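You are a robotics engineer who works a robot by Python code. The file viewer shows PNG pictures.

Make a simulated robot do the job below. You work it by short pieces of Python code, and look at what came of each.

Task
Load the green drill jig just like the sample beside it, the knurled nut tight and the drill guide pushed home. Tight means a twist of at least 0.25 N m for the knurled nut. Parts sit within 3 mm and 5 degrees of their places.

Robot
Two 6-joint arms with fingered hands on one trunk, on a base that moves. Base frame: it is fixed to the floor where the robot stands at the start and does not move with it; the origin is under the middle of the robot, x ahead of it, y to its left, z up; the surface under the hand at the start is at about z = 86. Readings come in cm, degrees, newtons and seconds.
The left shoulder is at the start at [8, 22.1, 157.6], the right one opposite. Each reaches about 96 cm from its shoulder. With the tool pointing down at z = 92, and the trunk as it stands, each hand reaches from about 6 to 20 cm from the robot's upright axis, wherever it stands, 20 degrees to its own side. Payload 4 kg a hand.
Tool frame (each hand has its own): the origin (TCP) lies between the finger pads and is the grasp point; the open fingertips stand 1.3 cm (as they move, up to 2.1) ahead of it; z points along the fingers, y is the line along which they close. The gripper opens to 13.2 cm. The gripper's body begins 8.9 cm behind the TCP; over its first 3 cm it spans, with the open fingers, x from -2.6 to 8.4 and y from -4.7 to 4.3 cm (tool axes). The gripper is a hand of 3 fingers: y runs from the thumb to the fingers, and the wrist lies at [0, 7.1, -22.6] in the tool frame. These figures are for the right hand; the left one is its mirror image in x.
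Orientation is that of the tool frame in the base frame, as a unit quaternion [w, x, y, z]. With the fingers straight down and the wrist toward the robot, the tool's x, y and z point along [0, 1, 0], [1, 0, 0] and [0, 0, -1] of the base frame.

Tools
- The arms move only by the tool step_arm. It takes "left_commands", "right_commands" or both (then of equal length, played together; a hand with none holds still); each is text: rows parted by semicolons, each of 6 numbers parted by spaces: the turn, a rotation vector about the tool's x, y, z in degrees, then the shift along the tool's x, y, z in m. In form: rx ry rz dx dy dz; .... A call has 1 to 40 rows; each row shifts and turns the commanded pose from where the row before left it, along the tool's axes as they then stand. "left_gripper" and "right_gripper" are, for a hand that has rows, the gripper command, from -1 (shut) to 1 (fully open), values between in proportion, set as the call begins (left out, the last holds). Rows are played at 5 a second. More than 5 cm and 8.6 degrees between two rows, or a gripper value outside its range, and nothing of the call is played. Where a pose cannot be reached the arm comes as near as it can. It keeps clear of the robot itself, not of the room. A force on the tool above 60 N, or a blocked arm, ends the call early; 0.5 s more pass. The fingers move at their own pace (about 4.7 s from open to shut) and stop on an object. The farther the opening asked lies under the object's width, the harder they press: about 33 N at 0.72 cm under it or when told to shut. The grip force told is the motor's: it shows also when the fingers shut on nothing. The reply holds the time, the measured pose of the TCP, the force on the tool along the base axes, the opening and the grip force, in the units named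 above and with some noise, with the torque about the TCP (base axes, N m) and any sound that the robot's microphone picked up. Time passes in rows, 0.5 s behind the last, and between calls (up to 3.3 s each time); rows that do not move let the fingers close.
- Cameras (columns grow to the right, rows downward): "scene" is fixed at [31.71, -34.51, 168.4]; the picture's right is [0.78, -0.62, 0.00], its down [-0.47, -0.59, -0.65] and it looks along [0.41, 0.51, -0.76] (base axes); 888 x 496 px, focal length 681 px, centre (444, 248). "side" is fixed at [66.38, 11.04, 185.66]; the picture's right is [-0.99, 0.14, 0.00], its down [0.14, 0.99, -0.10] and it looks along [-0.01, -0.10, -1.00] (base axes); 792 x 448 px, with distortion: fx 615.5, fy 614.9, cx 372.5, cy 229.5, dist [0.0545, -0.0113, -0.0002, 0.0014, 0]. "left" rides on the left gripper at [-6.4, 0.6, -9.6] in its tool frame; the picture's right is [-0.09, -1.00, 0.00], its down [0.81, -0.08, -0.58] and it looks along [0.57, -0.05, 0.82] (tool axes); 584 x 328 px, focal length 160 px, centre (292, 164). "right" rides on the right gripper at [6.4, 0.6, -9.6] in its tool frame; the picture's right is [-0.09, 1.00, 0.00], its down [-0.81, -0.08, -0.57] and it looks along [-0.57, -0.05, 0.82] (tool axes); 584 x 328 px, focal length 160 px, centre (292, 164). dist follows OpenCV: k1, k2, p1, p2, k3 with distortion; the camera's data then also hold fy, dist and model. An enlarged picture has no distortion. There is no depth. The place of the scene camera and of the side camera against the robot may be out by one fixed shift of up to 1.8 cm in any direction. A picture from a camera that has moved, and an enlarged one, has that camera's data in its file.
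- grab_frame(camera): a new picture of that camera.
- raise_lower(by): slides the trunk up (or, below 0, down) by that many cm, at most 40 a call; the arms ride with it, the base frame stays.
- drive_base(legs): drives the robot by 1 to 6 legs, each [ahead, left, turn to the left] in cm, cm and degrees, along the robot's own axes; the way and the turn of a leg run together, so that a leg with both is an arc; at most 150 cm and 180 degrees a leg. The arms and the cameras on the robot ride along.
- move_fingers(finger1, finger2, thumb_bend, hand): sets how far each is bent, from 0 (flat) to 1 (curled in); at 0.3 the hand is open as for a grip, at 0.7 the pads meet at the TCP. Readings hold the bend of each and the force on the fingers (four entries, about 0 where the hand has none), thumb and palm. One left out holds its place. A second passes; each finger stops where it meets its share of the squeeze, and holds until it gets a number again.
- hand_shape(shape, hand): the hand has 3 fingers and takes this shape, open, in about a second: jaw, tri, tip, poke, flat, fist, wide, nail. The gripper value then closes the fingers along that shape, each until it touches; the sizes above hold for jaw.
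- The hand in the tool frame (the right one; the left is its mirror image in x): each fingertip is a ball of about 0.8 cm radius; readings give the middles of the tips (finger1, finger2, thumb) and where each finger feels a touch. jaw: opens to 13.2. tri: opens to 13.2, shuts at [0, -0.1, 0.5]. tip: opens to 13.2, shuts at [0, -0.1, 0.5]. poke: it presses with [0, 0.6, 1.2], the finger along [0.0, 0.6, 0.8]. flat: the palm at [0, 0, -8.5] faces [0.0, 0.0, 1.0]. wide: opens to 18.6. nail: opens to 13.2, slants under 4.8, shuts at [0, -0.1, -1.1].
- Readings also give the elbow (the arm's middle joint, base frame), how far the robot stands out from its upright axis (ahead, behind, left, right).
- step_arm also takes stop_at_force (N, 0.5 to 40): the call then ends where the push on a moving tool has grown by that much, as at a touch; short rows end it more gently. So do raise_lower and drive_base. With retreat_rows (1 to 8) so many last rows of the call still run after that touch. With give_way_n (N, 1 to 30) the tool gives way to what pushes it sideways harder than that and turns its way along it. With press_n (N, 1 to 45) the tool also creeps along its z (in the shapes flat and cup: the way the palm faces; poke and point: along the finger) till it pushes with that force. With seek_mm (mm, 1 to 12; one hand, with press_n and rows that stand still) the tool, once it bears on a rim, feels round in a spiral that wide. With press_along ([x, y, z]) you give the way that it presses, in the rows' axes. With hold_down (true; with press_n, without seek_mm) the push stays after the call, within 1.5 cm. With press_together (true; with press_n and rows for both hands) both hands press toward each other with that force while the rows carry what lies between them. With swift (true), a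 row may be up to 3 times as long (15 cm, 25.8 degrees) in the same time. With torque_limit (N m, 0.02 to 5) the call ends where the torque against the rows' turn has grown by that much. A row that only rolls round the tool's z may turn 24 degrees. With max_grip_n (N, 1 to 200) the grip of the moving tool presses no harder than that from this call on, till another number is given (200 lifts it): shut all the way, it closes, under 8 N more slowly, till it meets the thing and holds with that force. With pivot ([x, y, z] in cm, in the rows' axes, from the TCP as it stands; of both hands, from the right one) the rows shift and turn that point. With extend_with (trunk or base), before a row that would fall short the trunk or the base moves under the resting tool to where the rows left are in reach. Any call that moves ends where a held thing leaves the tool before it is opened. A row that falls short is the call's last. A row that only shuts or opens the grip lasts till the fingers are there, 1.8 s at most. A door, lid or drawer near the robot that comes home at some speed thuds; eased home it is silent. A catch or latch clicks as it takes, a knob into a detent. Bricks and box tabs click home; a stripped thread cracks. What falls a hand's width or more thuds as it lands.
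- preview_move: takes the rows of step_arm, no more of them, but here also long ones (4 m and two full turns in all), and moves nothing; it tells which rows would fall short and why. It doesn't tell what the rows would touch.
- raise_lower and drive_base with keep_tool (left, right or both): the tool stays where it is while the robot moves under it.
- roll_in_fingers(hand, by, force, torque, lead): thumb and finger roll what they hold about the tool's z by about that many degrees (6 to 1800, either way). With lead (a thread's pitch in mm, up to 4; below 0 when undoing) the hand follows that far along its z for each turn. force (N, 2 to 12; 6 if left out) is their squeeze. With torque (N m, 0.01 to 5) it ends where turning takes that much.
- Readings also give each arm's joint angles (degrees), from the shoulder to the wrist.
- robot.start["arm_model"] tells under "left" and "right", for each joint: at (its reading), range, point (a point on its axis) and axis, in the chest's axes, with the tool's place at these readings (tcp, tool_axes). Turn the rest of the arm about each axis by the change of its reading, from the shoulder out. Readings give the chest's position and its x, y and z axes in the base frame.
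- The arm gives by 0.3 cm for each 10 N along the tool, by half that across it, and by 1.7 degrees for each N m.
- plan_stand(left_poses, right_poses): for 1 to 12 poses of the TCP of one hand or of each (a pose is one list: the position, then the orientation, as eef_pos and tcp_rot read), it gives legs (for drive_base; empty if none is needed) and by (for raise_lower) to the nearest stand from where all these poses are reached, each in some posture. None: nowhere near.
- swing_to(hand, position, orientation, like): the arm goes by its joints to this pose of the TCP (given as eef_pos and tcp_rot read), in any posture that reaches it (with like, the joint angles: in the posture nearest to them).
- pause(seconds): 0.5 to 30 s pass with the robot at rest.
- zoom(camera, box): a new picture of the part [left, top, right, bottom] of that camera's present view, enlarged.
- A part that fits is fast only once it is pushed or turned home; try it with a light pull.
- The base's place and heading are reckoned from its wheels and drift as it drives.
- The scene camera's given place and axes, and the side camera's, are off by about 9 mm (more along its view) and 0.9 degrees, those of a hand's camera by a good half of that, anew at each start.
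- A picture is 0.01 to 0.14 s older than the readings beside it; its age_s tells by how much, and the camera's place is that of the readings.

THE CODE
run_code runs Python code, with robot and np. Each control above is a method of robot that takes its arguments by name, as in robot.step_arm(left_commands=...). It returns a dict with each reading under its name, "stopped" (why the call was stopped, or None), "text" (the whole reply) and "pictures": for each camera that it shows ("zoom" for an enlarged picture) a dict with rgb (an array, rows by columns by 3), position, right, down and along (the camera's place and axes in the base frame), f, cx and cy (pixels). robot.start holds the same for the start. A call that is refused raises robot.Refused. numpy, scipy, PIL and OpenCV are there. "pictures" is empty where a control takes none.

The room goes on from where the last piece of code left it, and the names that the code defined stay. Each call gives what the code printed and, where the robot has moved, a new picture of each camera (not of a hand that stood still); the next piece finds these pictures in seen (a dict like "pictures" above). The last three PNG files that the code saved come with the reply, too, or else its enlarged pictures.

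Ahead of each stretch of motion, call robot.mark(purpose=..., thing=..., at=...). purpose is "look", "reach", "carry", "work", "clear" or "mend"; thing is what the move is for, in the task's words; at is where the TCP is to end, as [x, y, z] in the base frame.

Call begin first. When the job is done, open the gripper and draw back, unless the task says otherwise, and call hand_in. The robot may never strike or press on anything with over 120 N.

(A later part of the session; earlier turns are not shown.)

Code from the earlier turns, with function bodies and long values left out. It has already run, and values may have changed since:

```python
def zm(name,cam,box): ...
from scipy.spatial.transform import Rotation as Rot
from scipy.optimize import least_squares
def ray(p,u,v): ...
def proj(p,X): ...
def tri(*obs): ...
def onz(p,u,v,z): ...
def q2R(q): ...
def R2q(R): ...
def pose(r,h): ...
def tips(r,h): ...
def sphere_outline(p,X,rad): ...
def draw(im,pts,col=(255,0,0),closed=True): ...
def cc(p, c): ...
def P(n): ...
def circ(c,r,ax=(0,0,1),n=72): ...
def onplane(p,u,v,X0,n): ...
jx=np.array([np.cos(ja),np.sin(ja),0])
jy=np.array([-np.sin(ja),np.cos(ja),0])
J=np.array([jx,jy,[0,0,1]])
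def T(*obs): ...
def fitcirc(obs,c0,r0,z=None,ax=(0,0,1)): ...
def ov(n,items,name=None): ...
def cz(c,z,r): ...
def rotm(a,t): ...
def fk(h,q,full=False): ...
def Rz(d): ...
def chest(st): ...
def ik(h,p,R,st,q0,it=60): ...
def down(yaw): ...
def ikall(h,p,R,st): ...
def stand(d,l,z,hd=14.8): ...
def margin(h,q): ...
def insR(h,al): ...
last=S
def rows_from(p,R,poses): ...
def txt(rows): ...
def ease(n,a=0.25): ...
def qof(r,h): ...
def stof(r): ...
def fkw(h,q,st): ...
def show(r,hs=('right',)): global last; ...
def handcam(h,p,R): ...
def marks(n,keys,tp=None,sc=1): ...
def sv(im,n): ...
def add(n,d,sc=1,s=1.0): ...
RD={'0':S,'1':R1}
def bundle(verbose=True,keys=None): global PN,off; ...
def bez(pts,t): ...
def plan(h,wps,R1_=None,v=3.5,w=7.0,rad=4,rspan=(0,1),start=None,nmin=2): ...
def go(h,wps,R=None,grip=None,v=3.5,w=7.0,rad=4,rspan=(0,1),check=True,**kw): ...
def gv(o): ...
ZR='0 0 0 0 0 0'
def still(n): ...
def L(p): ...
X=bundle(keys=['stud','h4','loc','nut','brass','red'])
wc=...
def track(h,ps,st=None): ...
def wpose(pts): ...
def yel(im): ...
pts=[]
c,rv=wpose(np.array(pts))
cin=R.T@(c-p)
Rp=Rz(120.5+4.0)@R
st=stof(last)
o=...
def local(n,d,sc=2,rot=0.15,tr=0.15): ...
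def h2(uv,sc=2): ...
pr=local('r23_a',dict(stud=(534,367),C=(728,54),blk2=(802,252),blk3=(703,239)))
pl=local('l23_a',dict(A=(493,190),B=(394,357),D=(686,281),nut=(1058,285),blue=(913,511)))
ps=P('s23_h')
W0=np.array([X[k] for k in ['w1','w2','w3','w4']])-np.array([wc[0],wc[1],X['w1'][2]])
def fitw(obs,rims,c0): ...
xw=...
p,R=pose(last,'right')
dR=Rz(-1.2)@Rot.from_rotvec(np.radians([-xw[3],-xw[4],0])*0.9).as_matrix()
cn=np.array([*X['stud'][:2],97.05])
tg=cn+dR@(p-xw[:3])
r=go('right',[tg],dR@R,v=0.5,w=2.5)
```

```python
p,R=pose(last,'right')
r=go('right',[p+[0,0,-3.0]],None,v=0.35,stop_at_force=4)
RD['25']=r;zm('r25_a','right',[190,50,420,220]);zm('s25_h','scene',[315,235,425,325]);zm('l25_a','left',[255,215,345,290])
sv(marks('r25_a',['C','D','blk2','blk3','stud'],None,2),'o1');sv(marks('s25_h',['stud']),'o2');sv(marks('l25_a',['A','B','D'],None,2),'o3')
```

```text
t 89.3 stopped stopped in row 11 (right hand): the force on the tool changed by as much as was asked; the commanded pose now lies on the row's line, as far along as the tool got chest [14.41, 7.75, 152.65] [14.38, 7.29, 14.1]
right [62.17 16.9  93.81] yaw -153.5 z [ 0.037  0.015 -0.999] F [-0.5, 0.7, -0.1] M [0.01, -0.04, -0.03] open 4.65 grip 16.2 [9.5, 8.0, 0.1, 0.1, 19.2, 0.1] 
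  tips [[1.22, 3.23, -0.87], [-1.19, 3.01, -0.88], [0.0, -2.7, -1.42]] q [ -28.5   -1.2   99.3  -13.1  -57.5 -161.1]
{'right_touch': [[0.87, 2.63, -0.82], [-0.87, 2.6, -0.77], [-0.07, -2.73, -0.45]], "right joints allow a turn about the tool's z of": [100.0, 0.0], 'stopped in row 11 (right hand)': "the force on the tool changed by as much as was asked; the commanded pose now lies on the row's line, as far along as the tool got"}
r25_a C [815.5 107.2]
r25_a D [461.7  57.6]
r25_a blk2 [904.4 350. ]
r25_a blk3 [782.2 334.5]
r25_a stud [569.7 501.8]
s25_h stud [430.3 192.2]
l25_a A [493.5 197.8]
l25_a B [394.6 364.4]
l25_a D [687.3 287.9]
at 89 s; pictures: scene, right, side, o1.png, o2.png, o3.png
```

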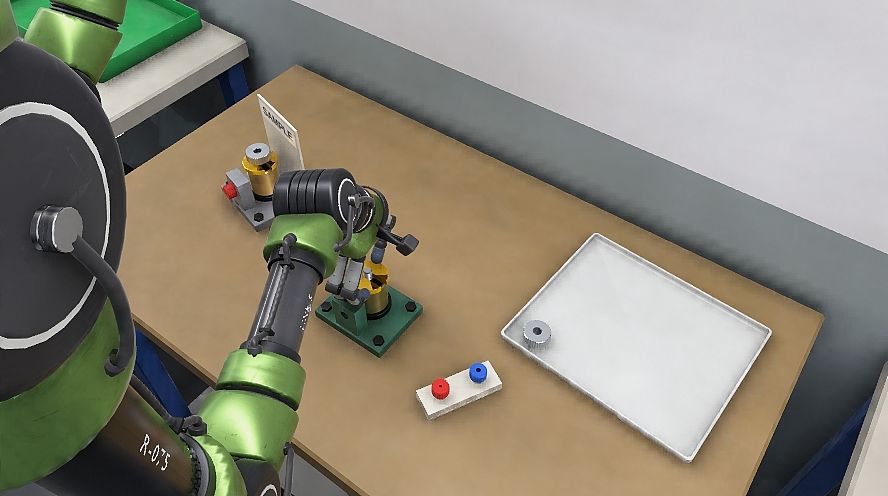

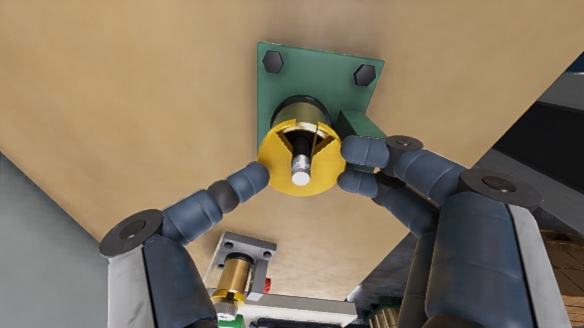

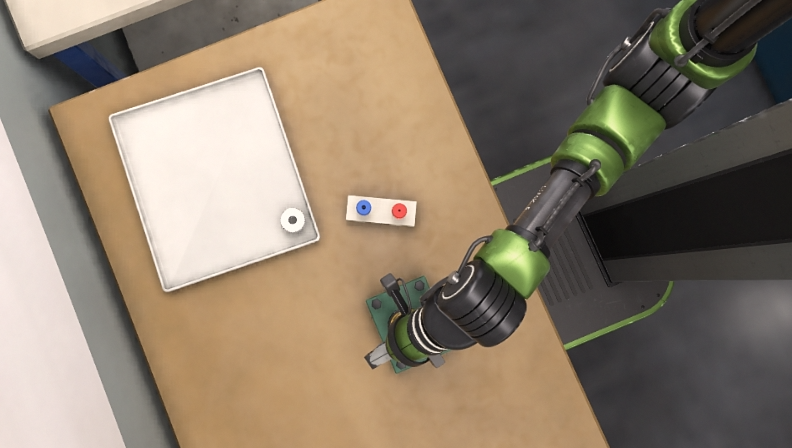

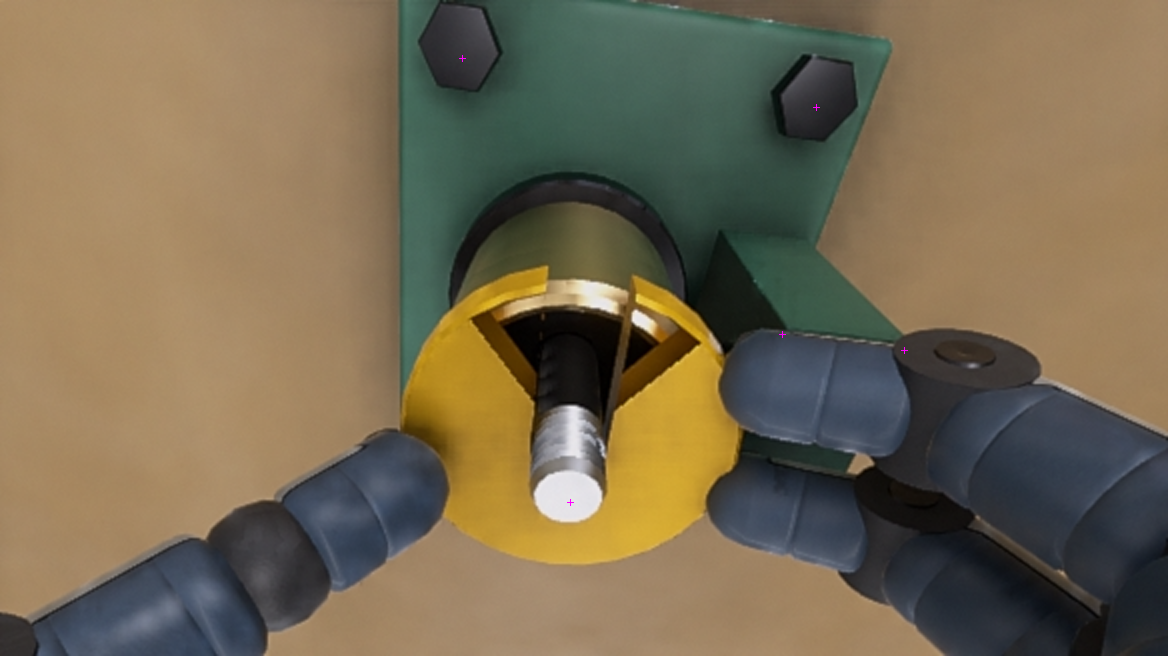

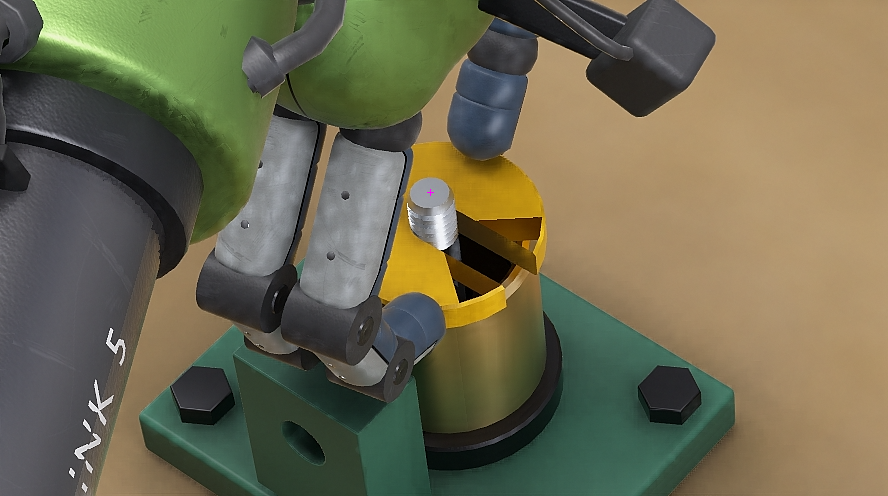

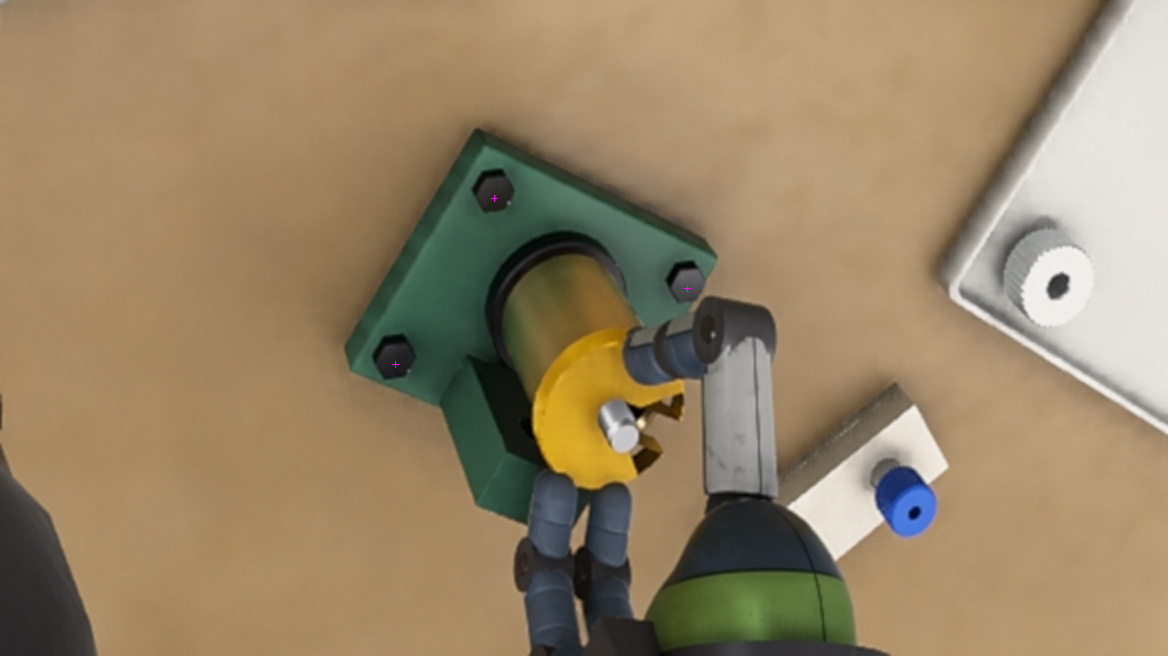

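```python
pr=local('r25_a',dict(stud=(568,496),C=(819,98),D=(458,46)))
pl=local('l25_a',dict(A=(494,191),B=(394.5,358),D=(686,282.5),nut=(1058.5,286),blue=(913.5,512)))
xw=fitw([(pr,{0:h2((700,342)),1:h2((470,318)),2:h2((618,408)),3:h2((534,399))}),(P('s25_h'),{0:(459,303),1:(542,217),2:(446,255),3:(477,221)})],
 [(pr,[h2(u) for u in [(578,564),(742,437),(402,418),(480,540),(680,531)]],2.8,-0.1),(pl,[h2(u) for u in [(535,420),(595,487),(548,462)]],2.8,-0.1)],[62,17,94.5])
print(xw,'stud',X['stud'],'jig frame',J@(xw[:3]-X['stud']))
```

```text
r25_a [ 0.041  0.103  0.192 -0.037  0.022 -0.023] 0.68
l25_a [ 0.008  0.144 -0.052 -0.055 -0.072 -0.189] 0.94
res [ 1.1 -1.  -0.1 -0.7 -1.2  0.6  0.1  0.1  0.9  0.4 -0.4  0.2 -1.5 -1.6 -0.5  0.6  1.  -0.2 -0.8 -0.3 -0.3  0.6  0.4 -0.9]
[ 61.89   16.797  94.615  -0.641   0.124 122.276] stud [61.901 16.802 95.835] jig frame [-0.011 -0.002 -1.221]
at 89 s; pictures: none, as the robot has not moved
```

```python
zm('t25_n','side',[250,185,350,260]);zm('s25_n','scene',[490,295,600,378])
n0=X['nut'];it=[]
for rr in (3,4): it+=[np.array([[*(n0-rr*jx-6*jy)[:2],87.7],[*(n0-rr*jx+rr*jy)[:2],87.7],[*(n0+6*jx+rr*jy)[:2],87.7]])]
ov('t25_n',it,'o1.png');ov('s25_n',it+[cz(n0,86.95,1.95)],'o2.png');
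```

```text
at 89 s; pictures: s25_n.png, o1.png, o2.png
```

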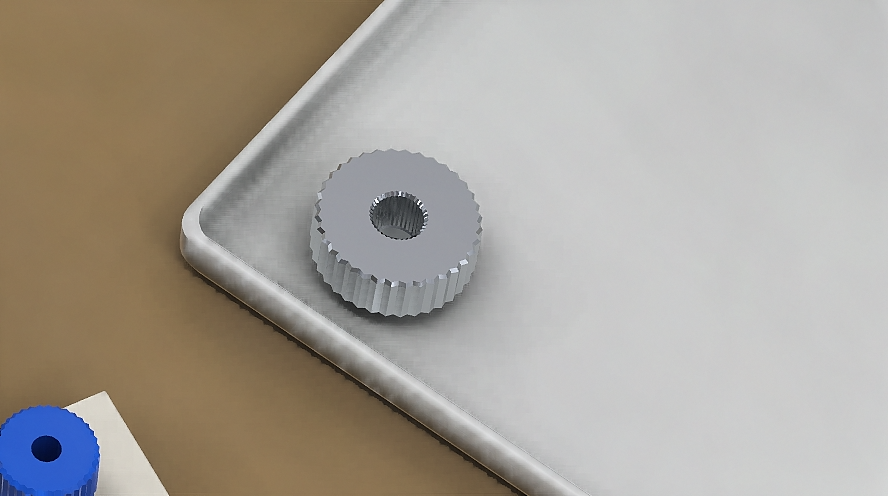

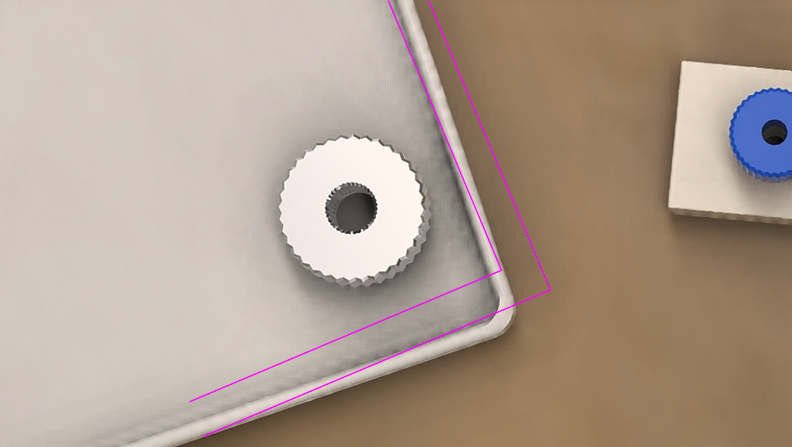

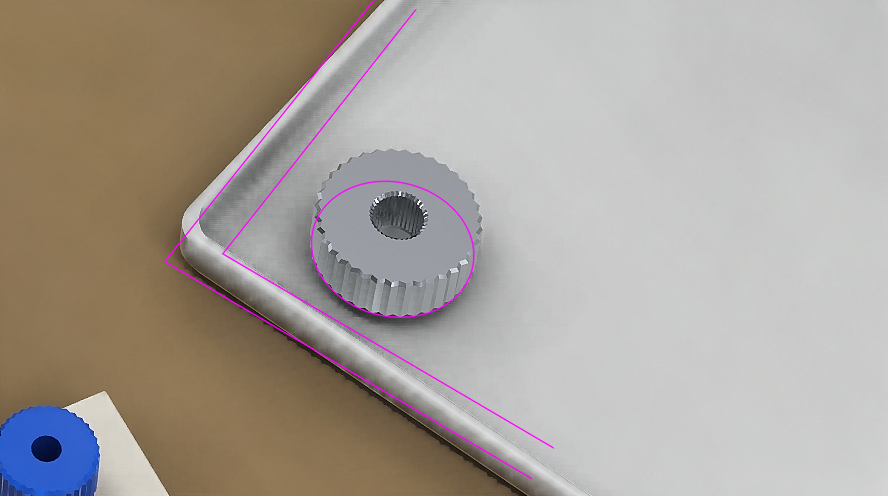

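```python
p,R=pose(last,'right')
robot.mark(purpose='clear',thing='yellow slotted washer',at=L(p+[0,0,5]))
ps_=[(p+[0,0,dz],R) for dz in (0,0.1,0.35,0.8,1.6,2.8,4.2,5.0)]
r=show(robot.step_arm(right_commands=txt(rows_from(p,R,ps_)),right_gripper=gv(6.4)))
zm('s26_h','scene',[315,235,425,325]);RD['26']=r;zm('r26_a','right',[190,50,420,220])
```

```text
t 92.2 stopped None chest [14.38, 7.7, 152.66] [14.38, 7.29, 14.1]
right [62.08 17.   98.82] yaw -153.5 z [ 0.037  0.015 -0.999] F [0.4, 0.4, 0.3] M [0.01, 0.01, 0.01] open 6.43 grip 0.1 [0.0, 0.0, 0.1, 0.1, 0.1, 0.0] 
  tips [[1.16, 4.09, -0.06], [-1.14, 4.04, -0.06], [0.0, -4.16, -0.08]] q [ -28.5   -0.4  106.9  -12.1  -65.7 -163.1]
{"right joints allow a turn about the tool's z of": [90.0, 0.0]}
at 92 s; pictures: scene, right, side, s26_h.png, r26_a.png
```

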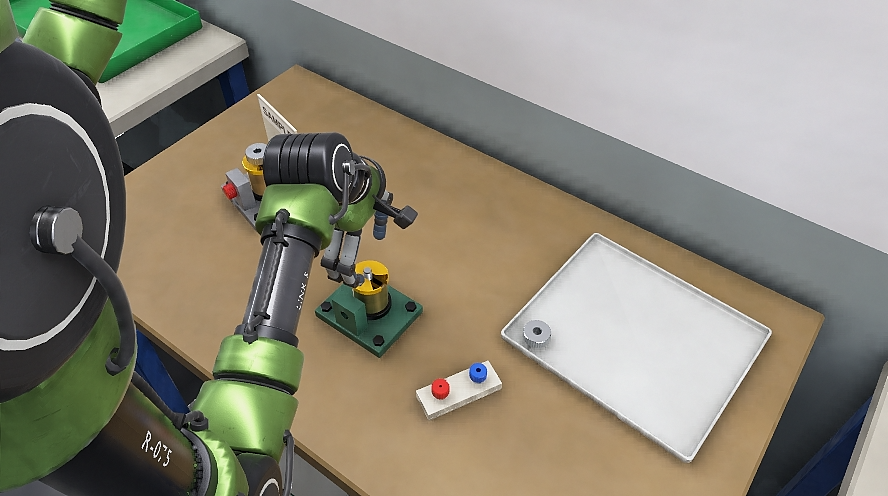

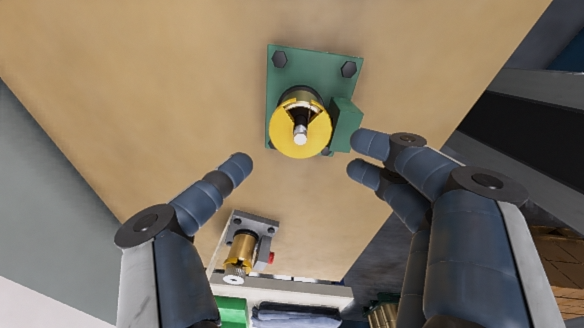

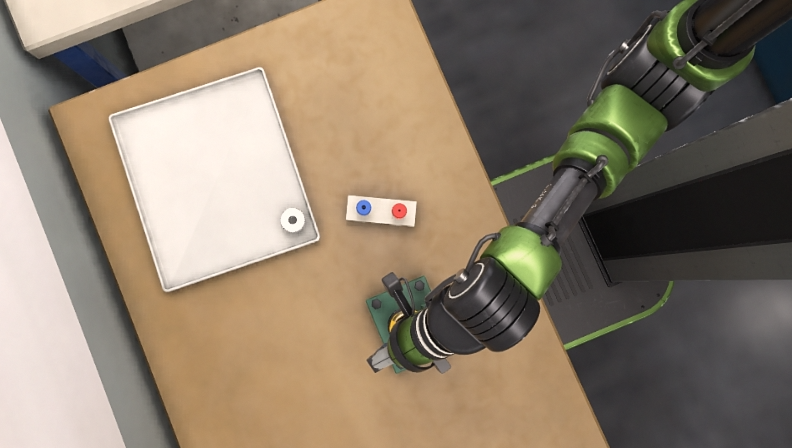

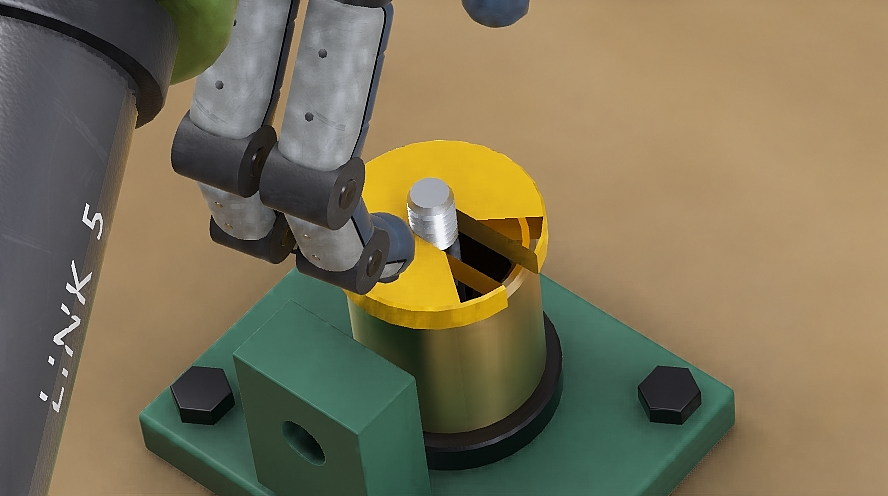

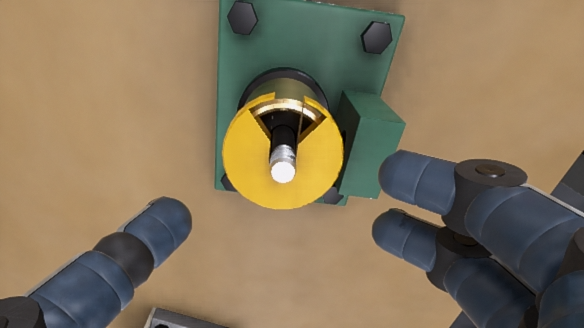

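```python
Rg=down(101.5);pg=np.array([*X['nut'][:2],88.1])-0.17*Rg[:,1]+0.04*Rg[:,0]
robot.mark(purpose='reach',thing='knurled nut',at=L(pg))
wps=[pg+[-3,4,9.5],pg+[0,0,2.3]]
o=track('right',plan('right',wps,Rg,v=3.5,rad=6,rspan=(0,0.97)))
assert o[:,6].max()<0.05 and o[:,4].min()>-112
r=show(robot.hand_shape(shape='tip',hand='right'))
r=go('right',wps,Rg,grip=gv(4.15),v=3.5,rad=6,rspan=(0,0.97))
RD['27']=r;zm('r27_a','right',[210,70,410,210]);zm('s27_h','scene',[485,280,595,365]);zm('l27_a','left',[310,215,400,290])
sv(marks('r27_a',['nut'],tips(r,'right'),2),'o1');sv(marks('s27_h',['nut'],tips(r,'right')),'o2');sv(marks('l27_a',['nut'],tips(r,'right'),2),'o3');print(pg)
```

```text
min [ -27.9    0.    63.   -40.2  -92.3 -161.9    0. ] max [ -4.4  22.2 105.9 -12.6 -65.7 -81.7   0. ]
t 93.1 stopped None chest [14.38, 7.7, 152.66] [14.38, 7.29, 14.1]
right [62.08 16.99 98.8 ] yaw -153.5 z [ 0.036  0.013 -0.999] F [0.2, 0.5, -0.2] M [0.0, -0.02, 0.0] open 13.18 grip 0.1 [0.0, 0.1, 0.0, 0.0, 0.1, 0.0] 
  tips [[1.25, 7.34, 0.66], [-1.13, 7.37, 0.52], [0.0, -7.49, 0.5]] q [ -28.5   -0.4  106.8  -12.1  -65.8 -163.1]
t 97.6 stopped None chest [14.48, 7.47, 152.66] [14.38, 7.29, 14.1]
right [77.44 -2.48 90.36] yaw 101.6 z [ 0.006 -0.001 -1.   ] F [-0.5, 0.1, 0.5] M [0.0, 0.01, 0.03] open 4.15 grip 0.0 [0.0, 0.1, 0.0, 0.0, 0.1, 0.0] 
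  tips [[1.2, 2.9, 0.46], [-1.2, 2.98, 0.61], [0.0, -2.97, 0.38]] q [ -4.5  21.4  64.9 -39.6 -91.3 -81.9]
{"right joints allow a turn about the tool's z of": [260.0, -80.0]}
r27_a nut [539.9 350.4]
r27_a tip [724.9 322.2]
r27_a tip [715.2 451.5]
r27_a tip [336.  424.3]
s27_h nut [428.6 297.7]
s27_h tip [320.1 233. ]
s27_h tip [373.1 172.2]
s27_h tip [552.1 327.4]
l27_a nut [575.8 288.5]
l27_a tip [546.4 306.5]
l27_a tip [572.3 256.6]
l27_a tip [648.4 337. ]
[77.262 -2.425 88.1  ]
at 98 s; pictures: scene, right, side, o1.png, o2.png, o3.png
```

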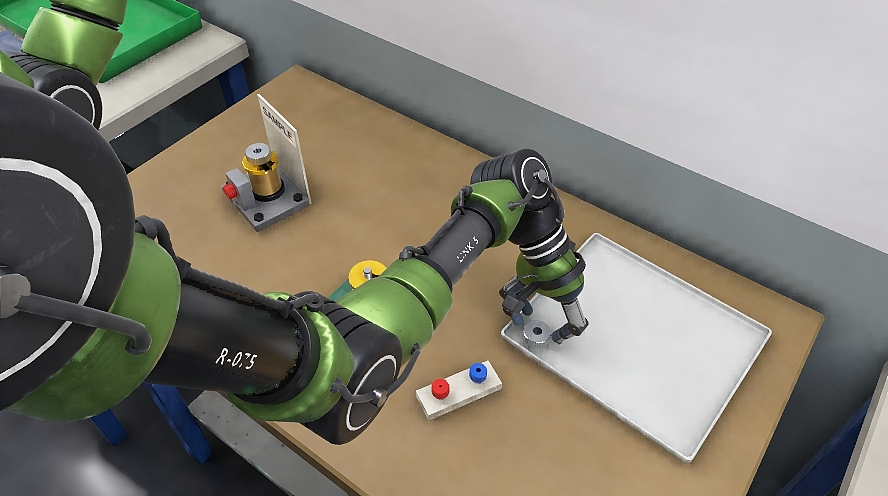

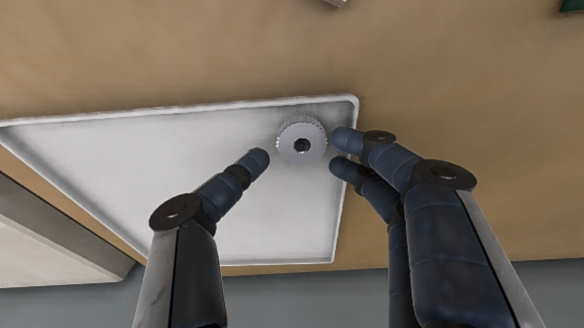

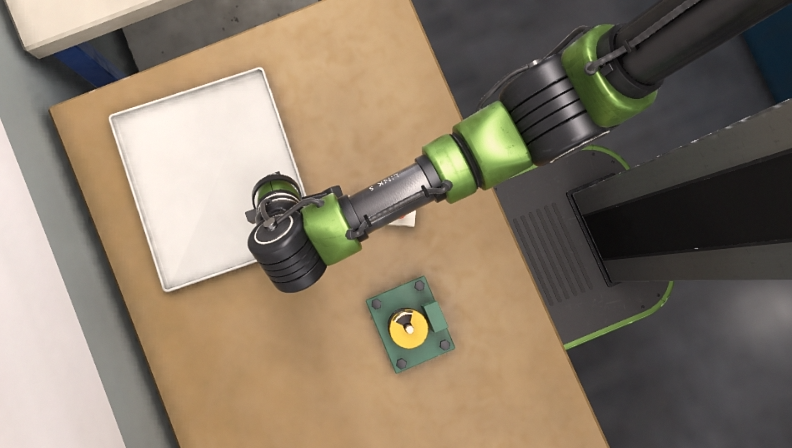

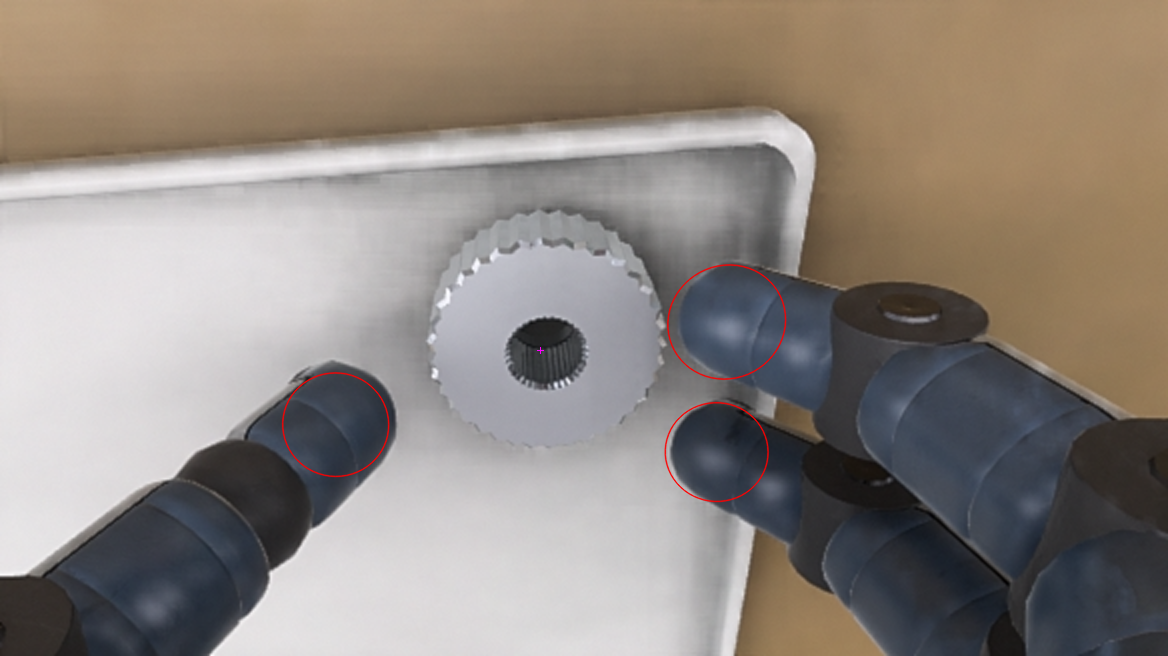

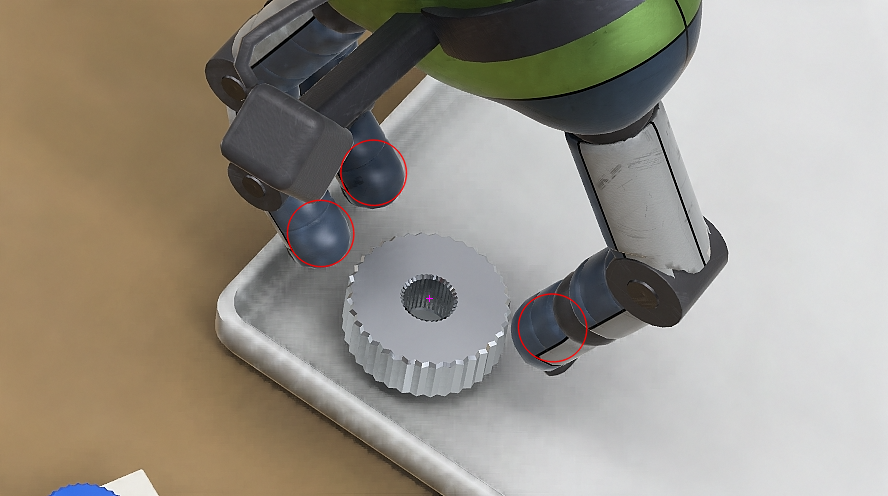

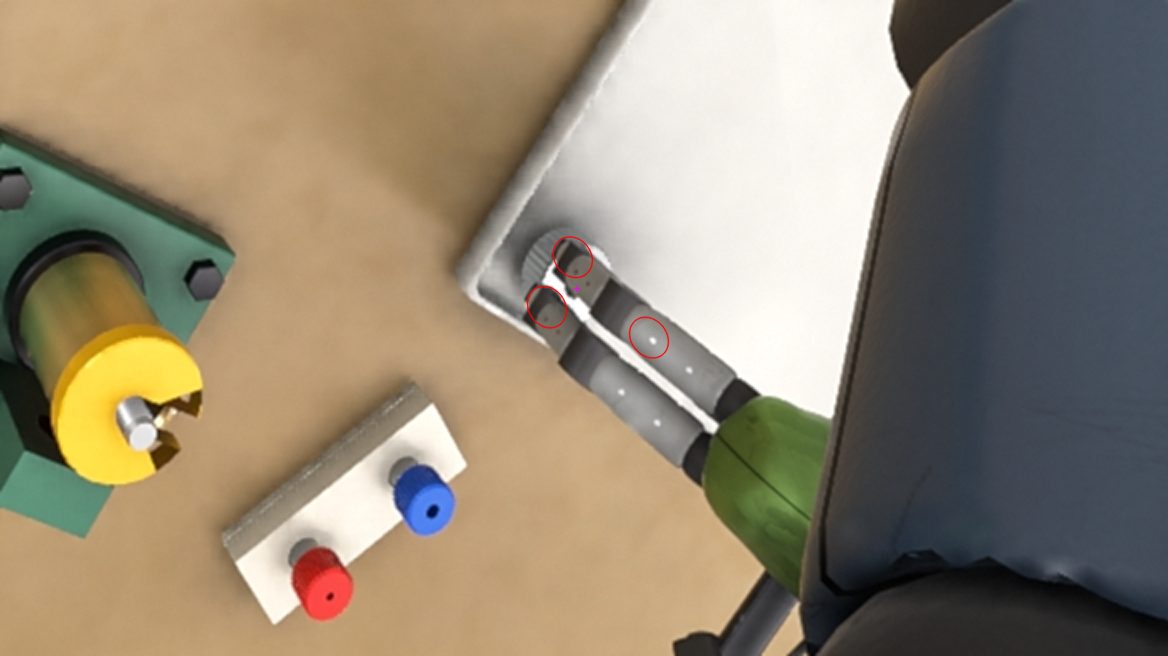

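```python
p,R=pose(last,'right')
r=go('right',[p+0.08*R[:,0]+0.03*R[:,1]+[0,0,-2.25]],None,v=0.5,stop_at_force=4)
if r['right_eef_pos'][2]<88.4:
    r=show(robot.step_arm(right_commands=ZR,right_gripper=-1,max_grip_n=14))
RD['28']=r;zm('r28_a','right',[210,70,410,210]);zm('s28_h','scene',[485,285,595,370])
sv(marks('r28_a',['nut'],None,2),'o1');sv(marks('s28_h',['nut']),'o2')
```

```text
t 99.2 stopped None chest [14.47, 7.47, 152.66] [14.38, 7.29, 14.1]
right [77.22 -2.58 88.28] yaw 101.7 z [ 0.006 -0.001 -1.   ] F [-0.1, 0.1, 0.0] M [0.0, 0.05, 0.0] open 4.15 grip 0.1 [0.1, 0.0, 0.1, 0.0, 0.1, 0.1] 
  tips [[1.2, 2.9, 0.46], [-1.2, 2.98, 0.61], [0.0, -2.97, 0.38]] q [ -4.5  22.   60.4 -39.7 -88.3 -79.4]
{"right joints allow a turn about the tool's z of": [260.0, -80.0]}
t 100.6 stopped None chest [14.48, 7.46, 152.66] [14.38, 7.29, 14.1]
right [77.19 -2.56 88.26] yaw 101.5 z [ 0.008  0.001 -1.   ] F [0.1, -0.3, -0.2] M [-0.02, 0.03, 0.01] open 3.3 grip 11.0 [4.0, 4.5, 0.0, 0.0, 8.9, 0.0] 
  tips [[1.24, 2.34, 0.55], [-1.16, 2.51, 0.54], [0.05, -2.55, 0.37]] q [ -4.5  22.   60.4 -39.7 -88.3 -79.3]
{'left_mean force': [-0.11, 0.22, -0.04], 'right_mean force': [0.04, 0.19, 0.33], 'right_touch': [[0.84, 1.8, 0.51], [-0.78, 2.07, 0.59], [-0.11, -1.82, 0.49]], "right joints allow a turn about the tool's z of": [260.0, -80.0]}
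r28_a nut [547.9 433.3]
s28_h nut [428.6 268.5]
at 101 s; pictures: scene, right, side, s28_h.png, o1.png, o2.png
```

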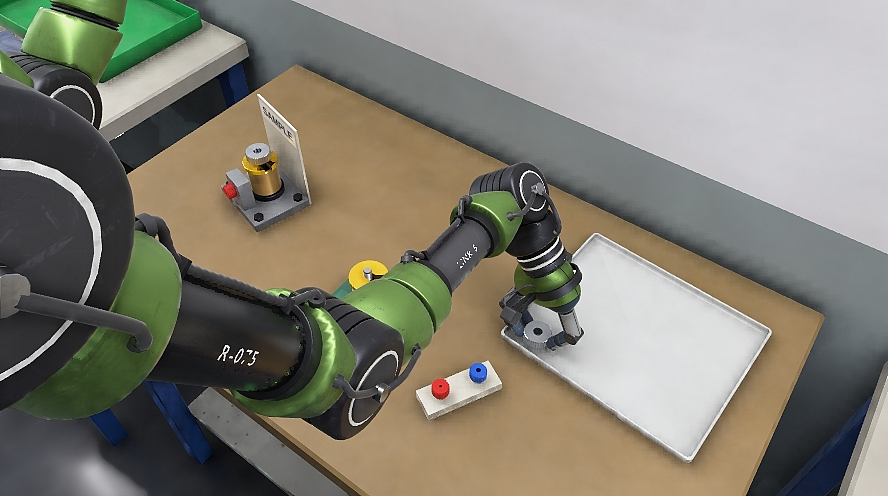

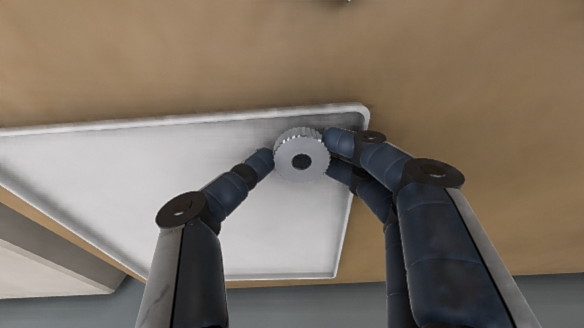

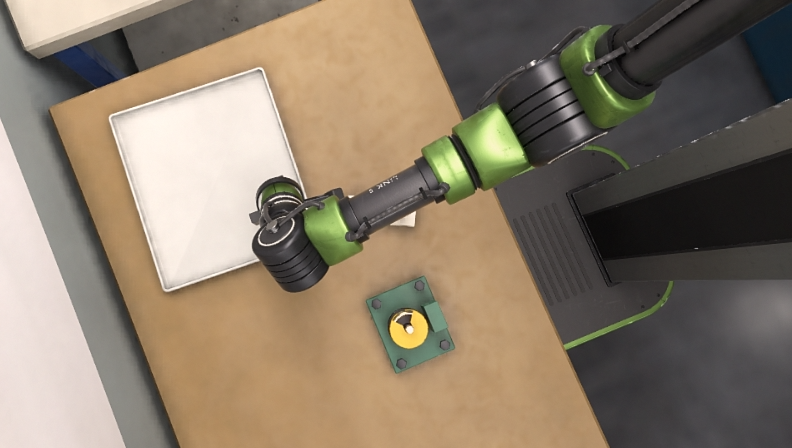

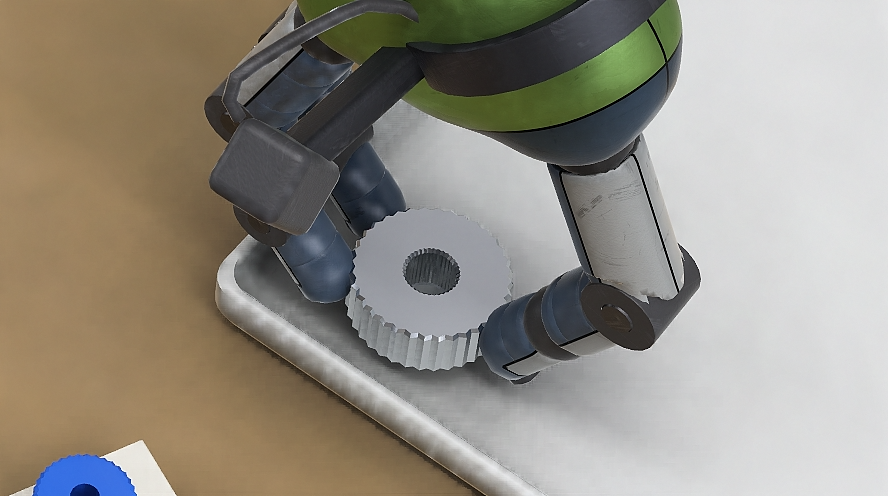

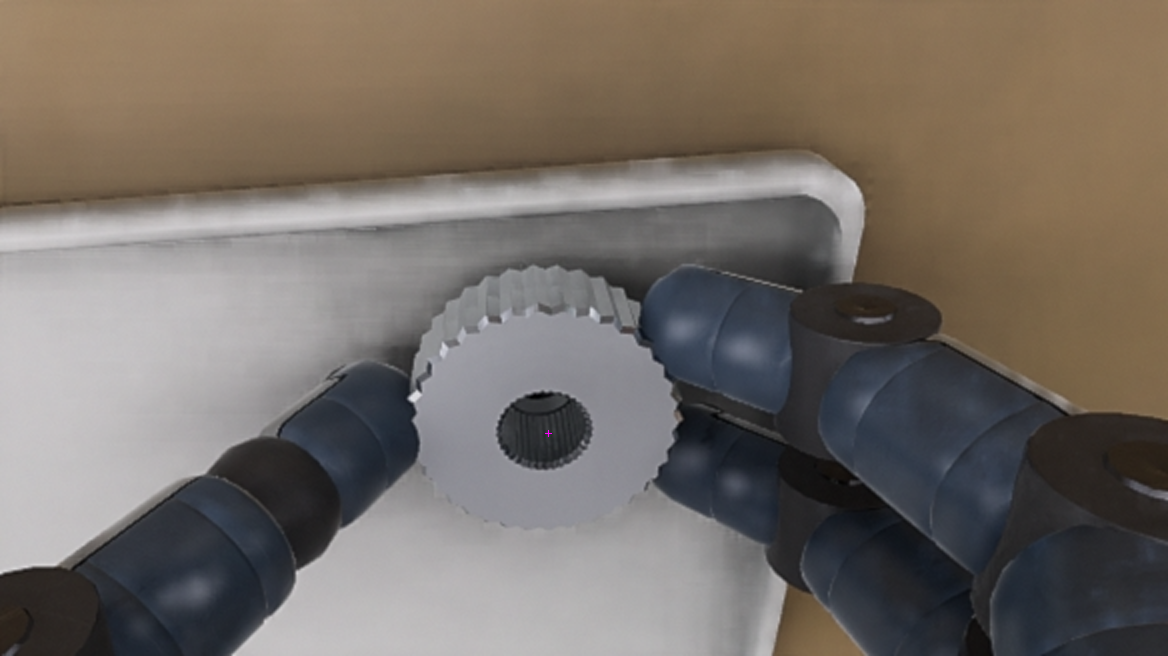

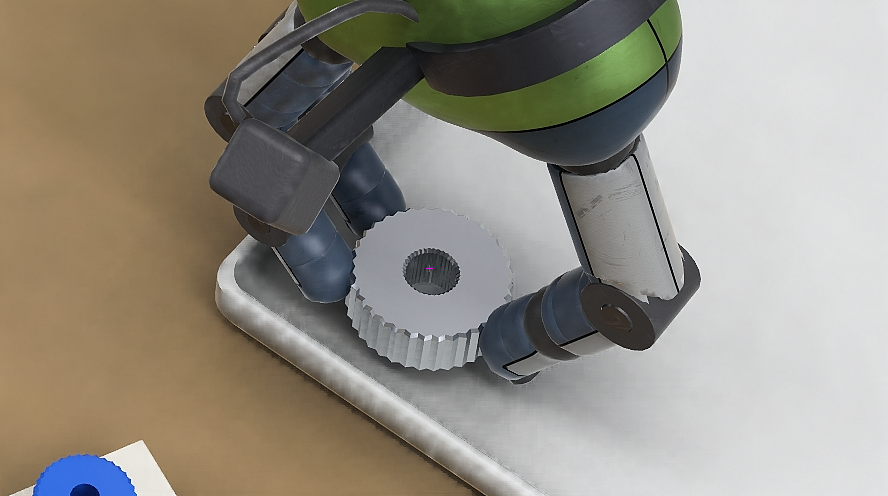

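```python
p,R=pose(last,'right');Rp=Rz(190-101.6)@R
tg=np.array([X['stud'][0]+0.05,X['stud'][1]+0.03,98.3])-0.22*Rp[:,1]+0.08*Rp[:,0]
robot.mark(purpose='carry',thing='knurled nut',at=L(tg-[0,0,1]))
wps=[p+[0,0,7],tg+[1.0,-1.2,2.0],tg]
r=go('right',wps,Rp,v=3.0,rad=3.5,rspan=(0.12,0.95))
RD['29']=r;zm('r29_a','right',[200,45,420,200]);zm('s29_h','scene',[315,220,425,310]);zm('l29_a','left',[255,215,345,290])
sv(marks('r29_a',['C','D','blk2','blk3','stud'],None,2),'o1');sv(marks('s29_h',['stud']),'o2');sv(marks('l29_a',['A','B','D','blue'],None,2),'o3')
```

```text
t 105.1 stopped None chest [14.34, 7.72, 152.67] [14.38, 7.29, 14.1]
right [62.25 17.03 98.26] yaw -170.2 z [-0.003  0.005 -1.   ] F [0.9, -0.7, -0.9] M [-0.03, -0.01, -0.03] open 3.26 grip 14.4 [6.1, 6.7, 0.0, 0.0, 12.5, 0.0] 
  tips [[1.24, 2.34, 0.55], [-1.23, 2.42, 0.57], [-0.09, -2.35, 0.3]] q [ -30.5    2.2  103.6  -22.4  -72.4 -144.7]
{'right_touch': [[0.84, 1.83, 0.49], [-0.8, 2.04, 0.51], [-0.04, -1.76, 0.35]], "right joints allow a turn about the tool's z of": [70.0, -20.0]}
r29_a C [689.2  36.1]
r29_a D [383.3  99.6]
r29_a blk2 [799.  210.2]
r29_a blk3 [690.  229.9]
r29_a stud [545.3 404.6]
s29_h stud [430.3 274.9]
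l29_a A [490.6 196.9]
l29_a B [391.2 363.8]
l29_a D [684.5 287.7]
l29_a blue [912.3 515.5]
at 105 s; pictures: scene, right, side, o1.png, o2.png, o3.png
```

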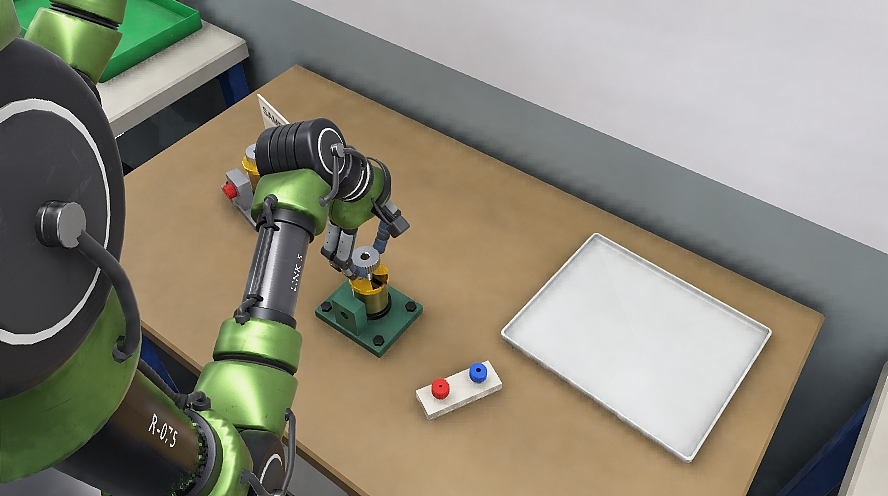

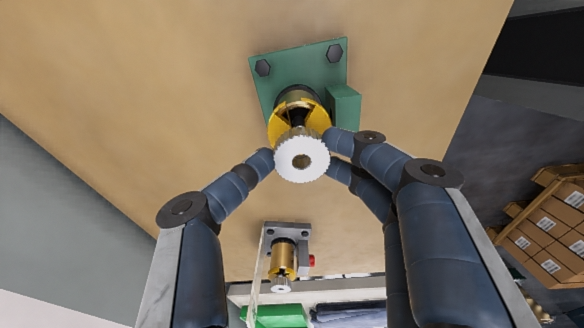

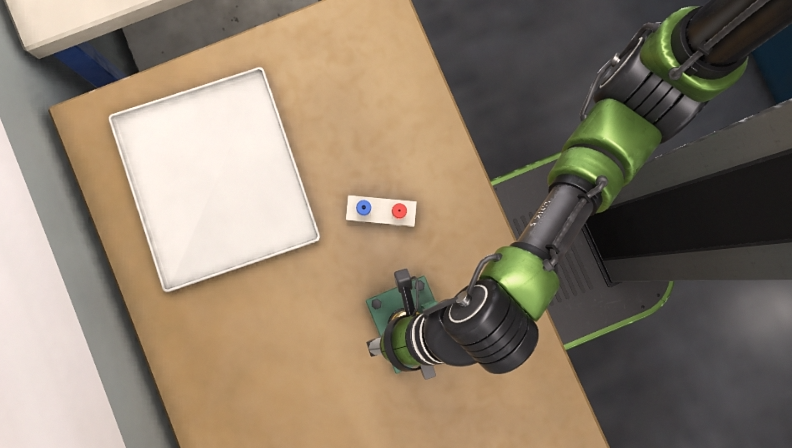

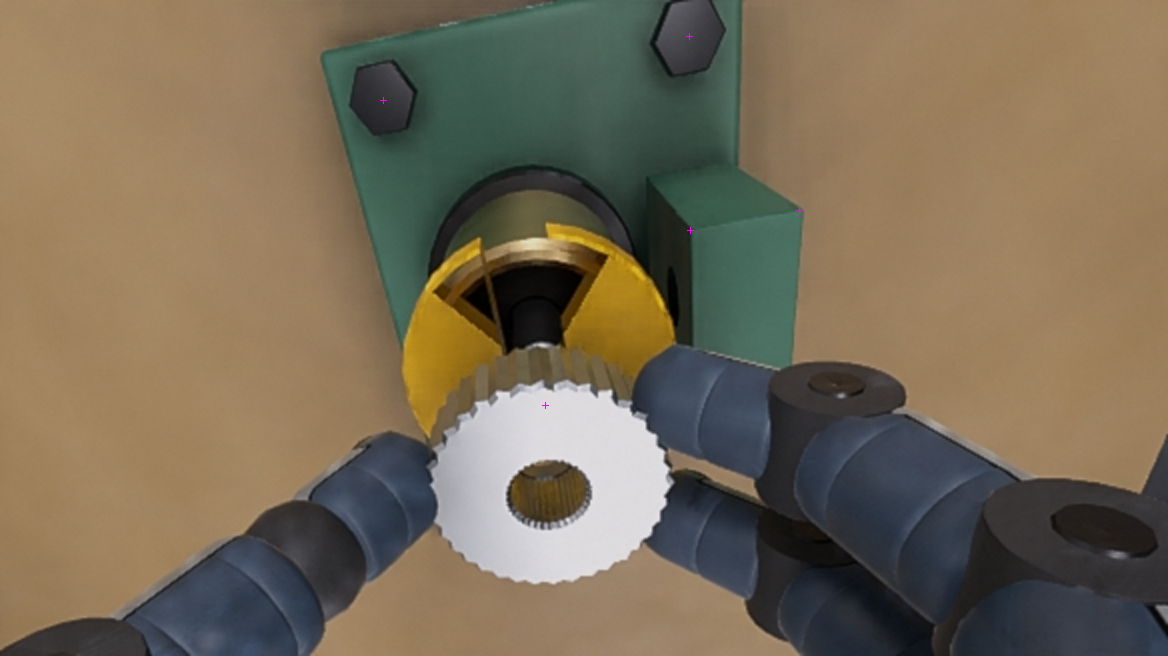

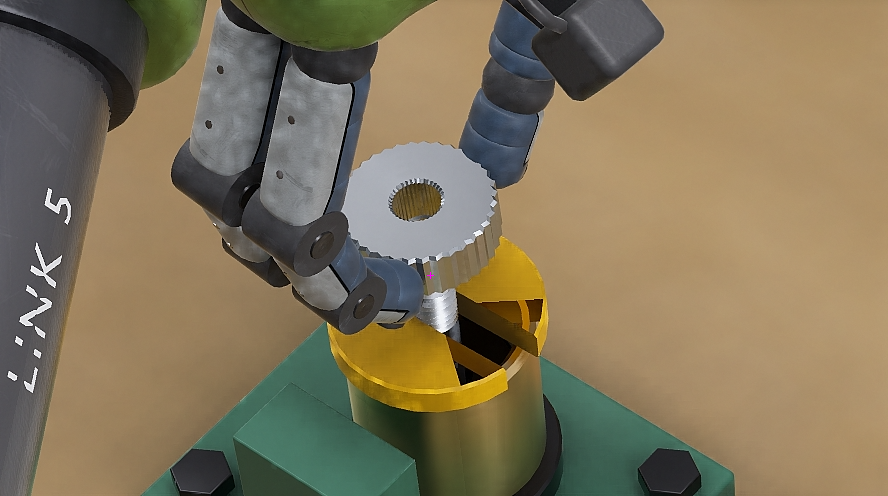

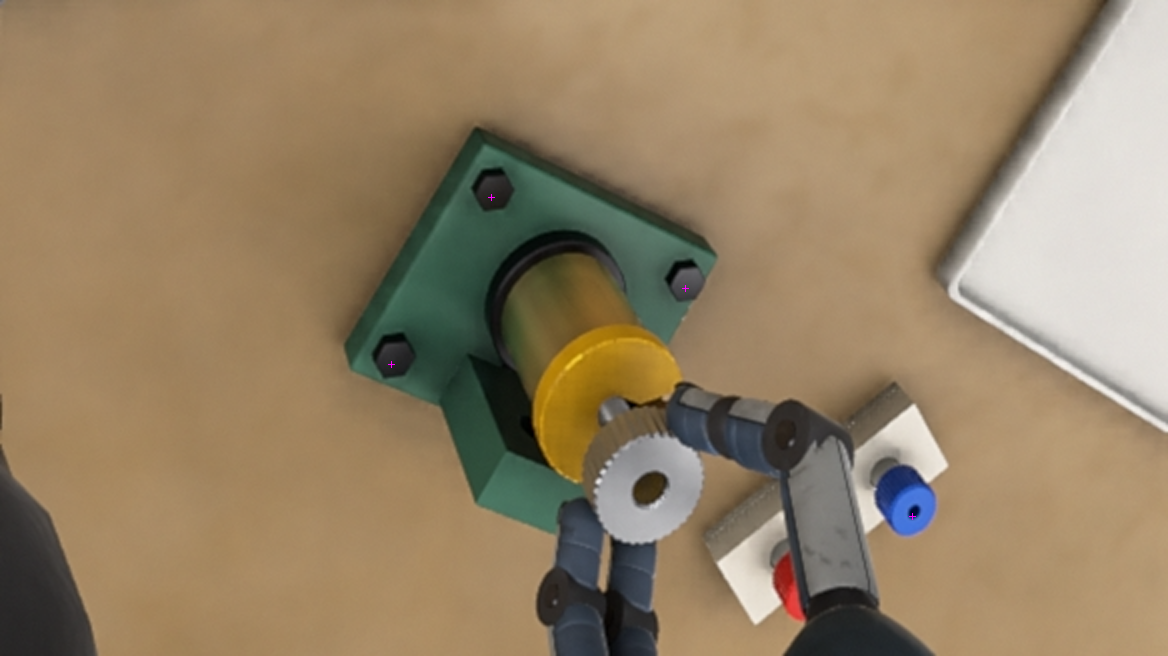

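```python
pr=local('r29_a',dict(C=(690,36),D=(381,97),blk2=(803,210),blk3=(693,230)))
pl=local('l29_a',dict(A=(493.5,190.5),B=(394.5,357),D=(686,281.5),blue=(913.5,511)))
print(tri((pr,*h2((549,495))),(P('s29_h'),416,200),(pl,*h2((649.5,488)))),X['stud'])
def fitring(rims,c0):
    def res(x):
        n=Rot.from_rotvec(np.radians([x[3],x[4],0])).apply([0,0,1.]);r=[]
        for p_,pts,rad,dz in rims:
            for uv in pts:
                c=x[:3]+dz*n;Y=onplane(p_,*uv,c,n);r.append((np.linalg.norm(Y-c)-rad)*p_['f']/np.linalg.norm(Y-p_['position']))
        return r
    s=least_squares(res,np.r_[c0,0,0]);print('res',np.round(s.fun,1));return s.x
xn=fitring([(pr,[h2(u) for u in [(428,470),(674,480),(548,585),(553,383)]],2.0,-0.08),(pr,[h2(u) for u in [(506,495),(592,494),(549,460),(549,530)]],0.7,0),(pr,[h2((548,346))],2.0,-1.4),
 (P('s29_h'),[(420,141),(498,197),(420,262)],2.0,-0.08),(P('s29_h'),[(388,201),(445,199),(416,178),(416,222)],0.7,0),(P('s29_h'),[(436,294),(502,232)],2.0,-1.4),
 (pl,[h2(u) for u in [(704,476),(640,545),(594,495),(655,433)]],2.0,-0.08),(pl,[h2((582,472))],2.0,-1.4)],[62,17,98.4]);print(xn)
```

```text
r29_a [-0.009 -0.05   0.162  0.019  0.086 -0.008] 1.13
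l29_a [-0.042  0.118 -0.064 -0.088 -0.07  -0.065] 0.77
(array([61.939, 17.025, 98.489]), array([0.033, 0.049, 0.029])) [61.901 16.802 95.835]
res [-1.5 -1.  -1.4  0.2 -0.3 -0.8  1.9 -2.5 -1.3  0.7 -0.1 -0.9  0.5 -0.1  0.4  1.7 -2.4 -1.5  0.1  0.4 -1.4 -1.1 -1.4]
[61.931 17.048 98.532 -2.049 -1.013]
at 105 s; pictures: none, as the robot has not moved
```

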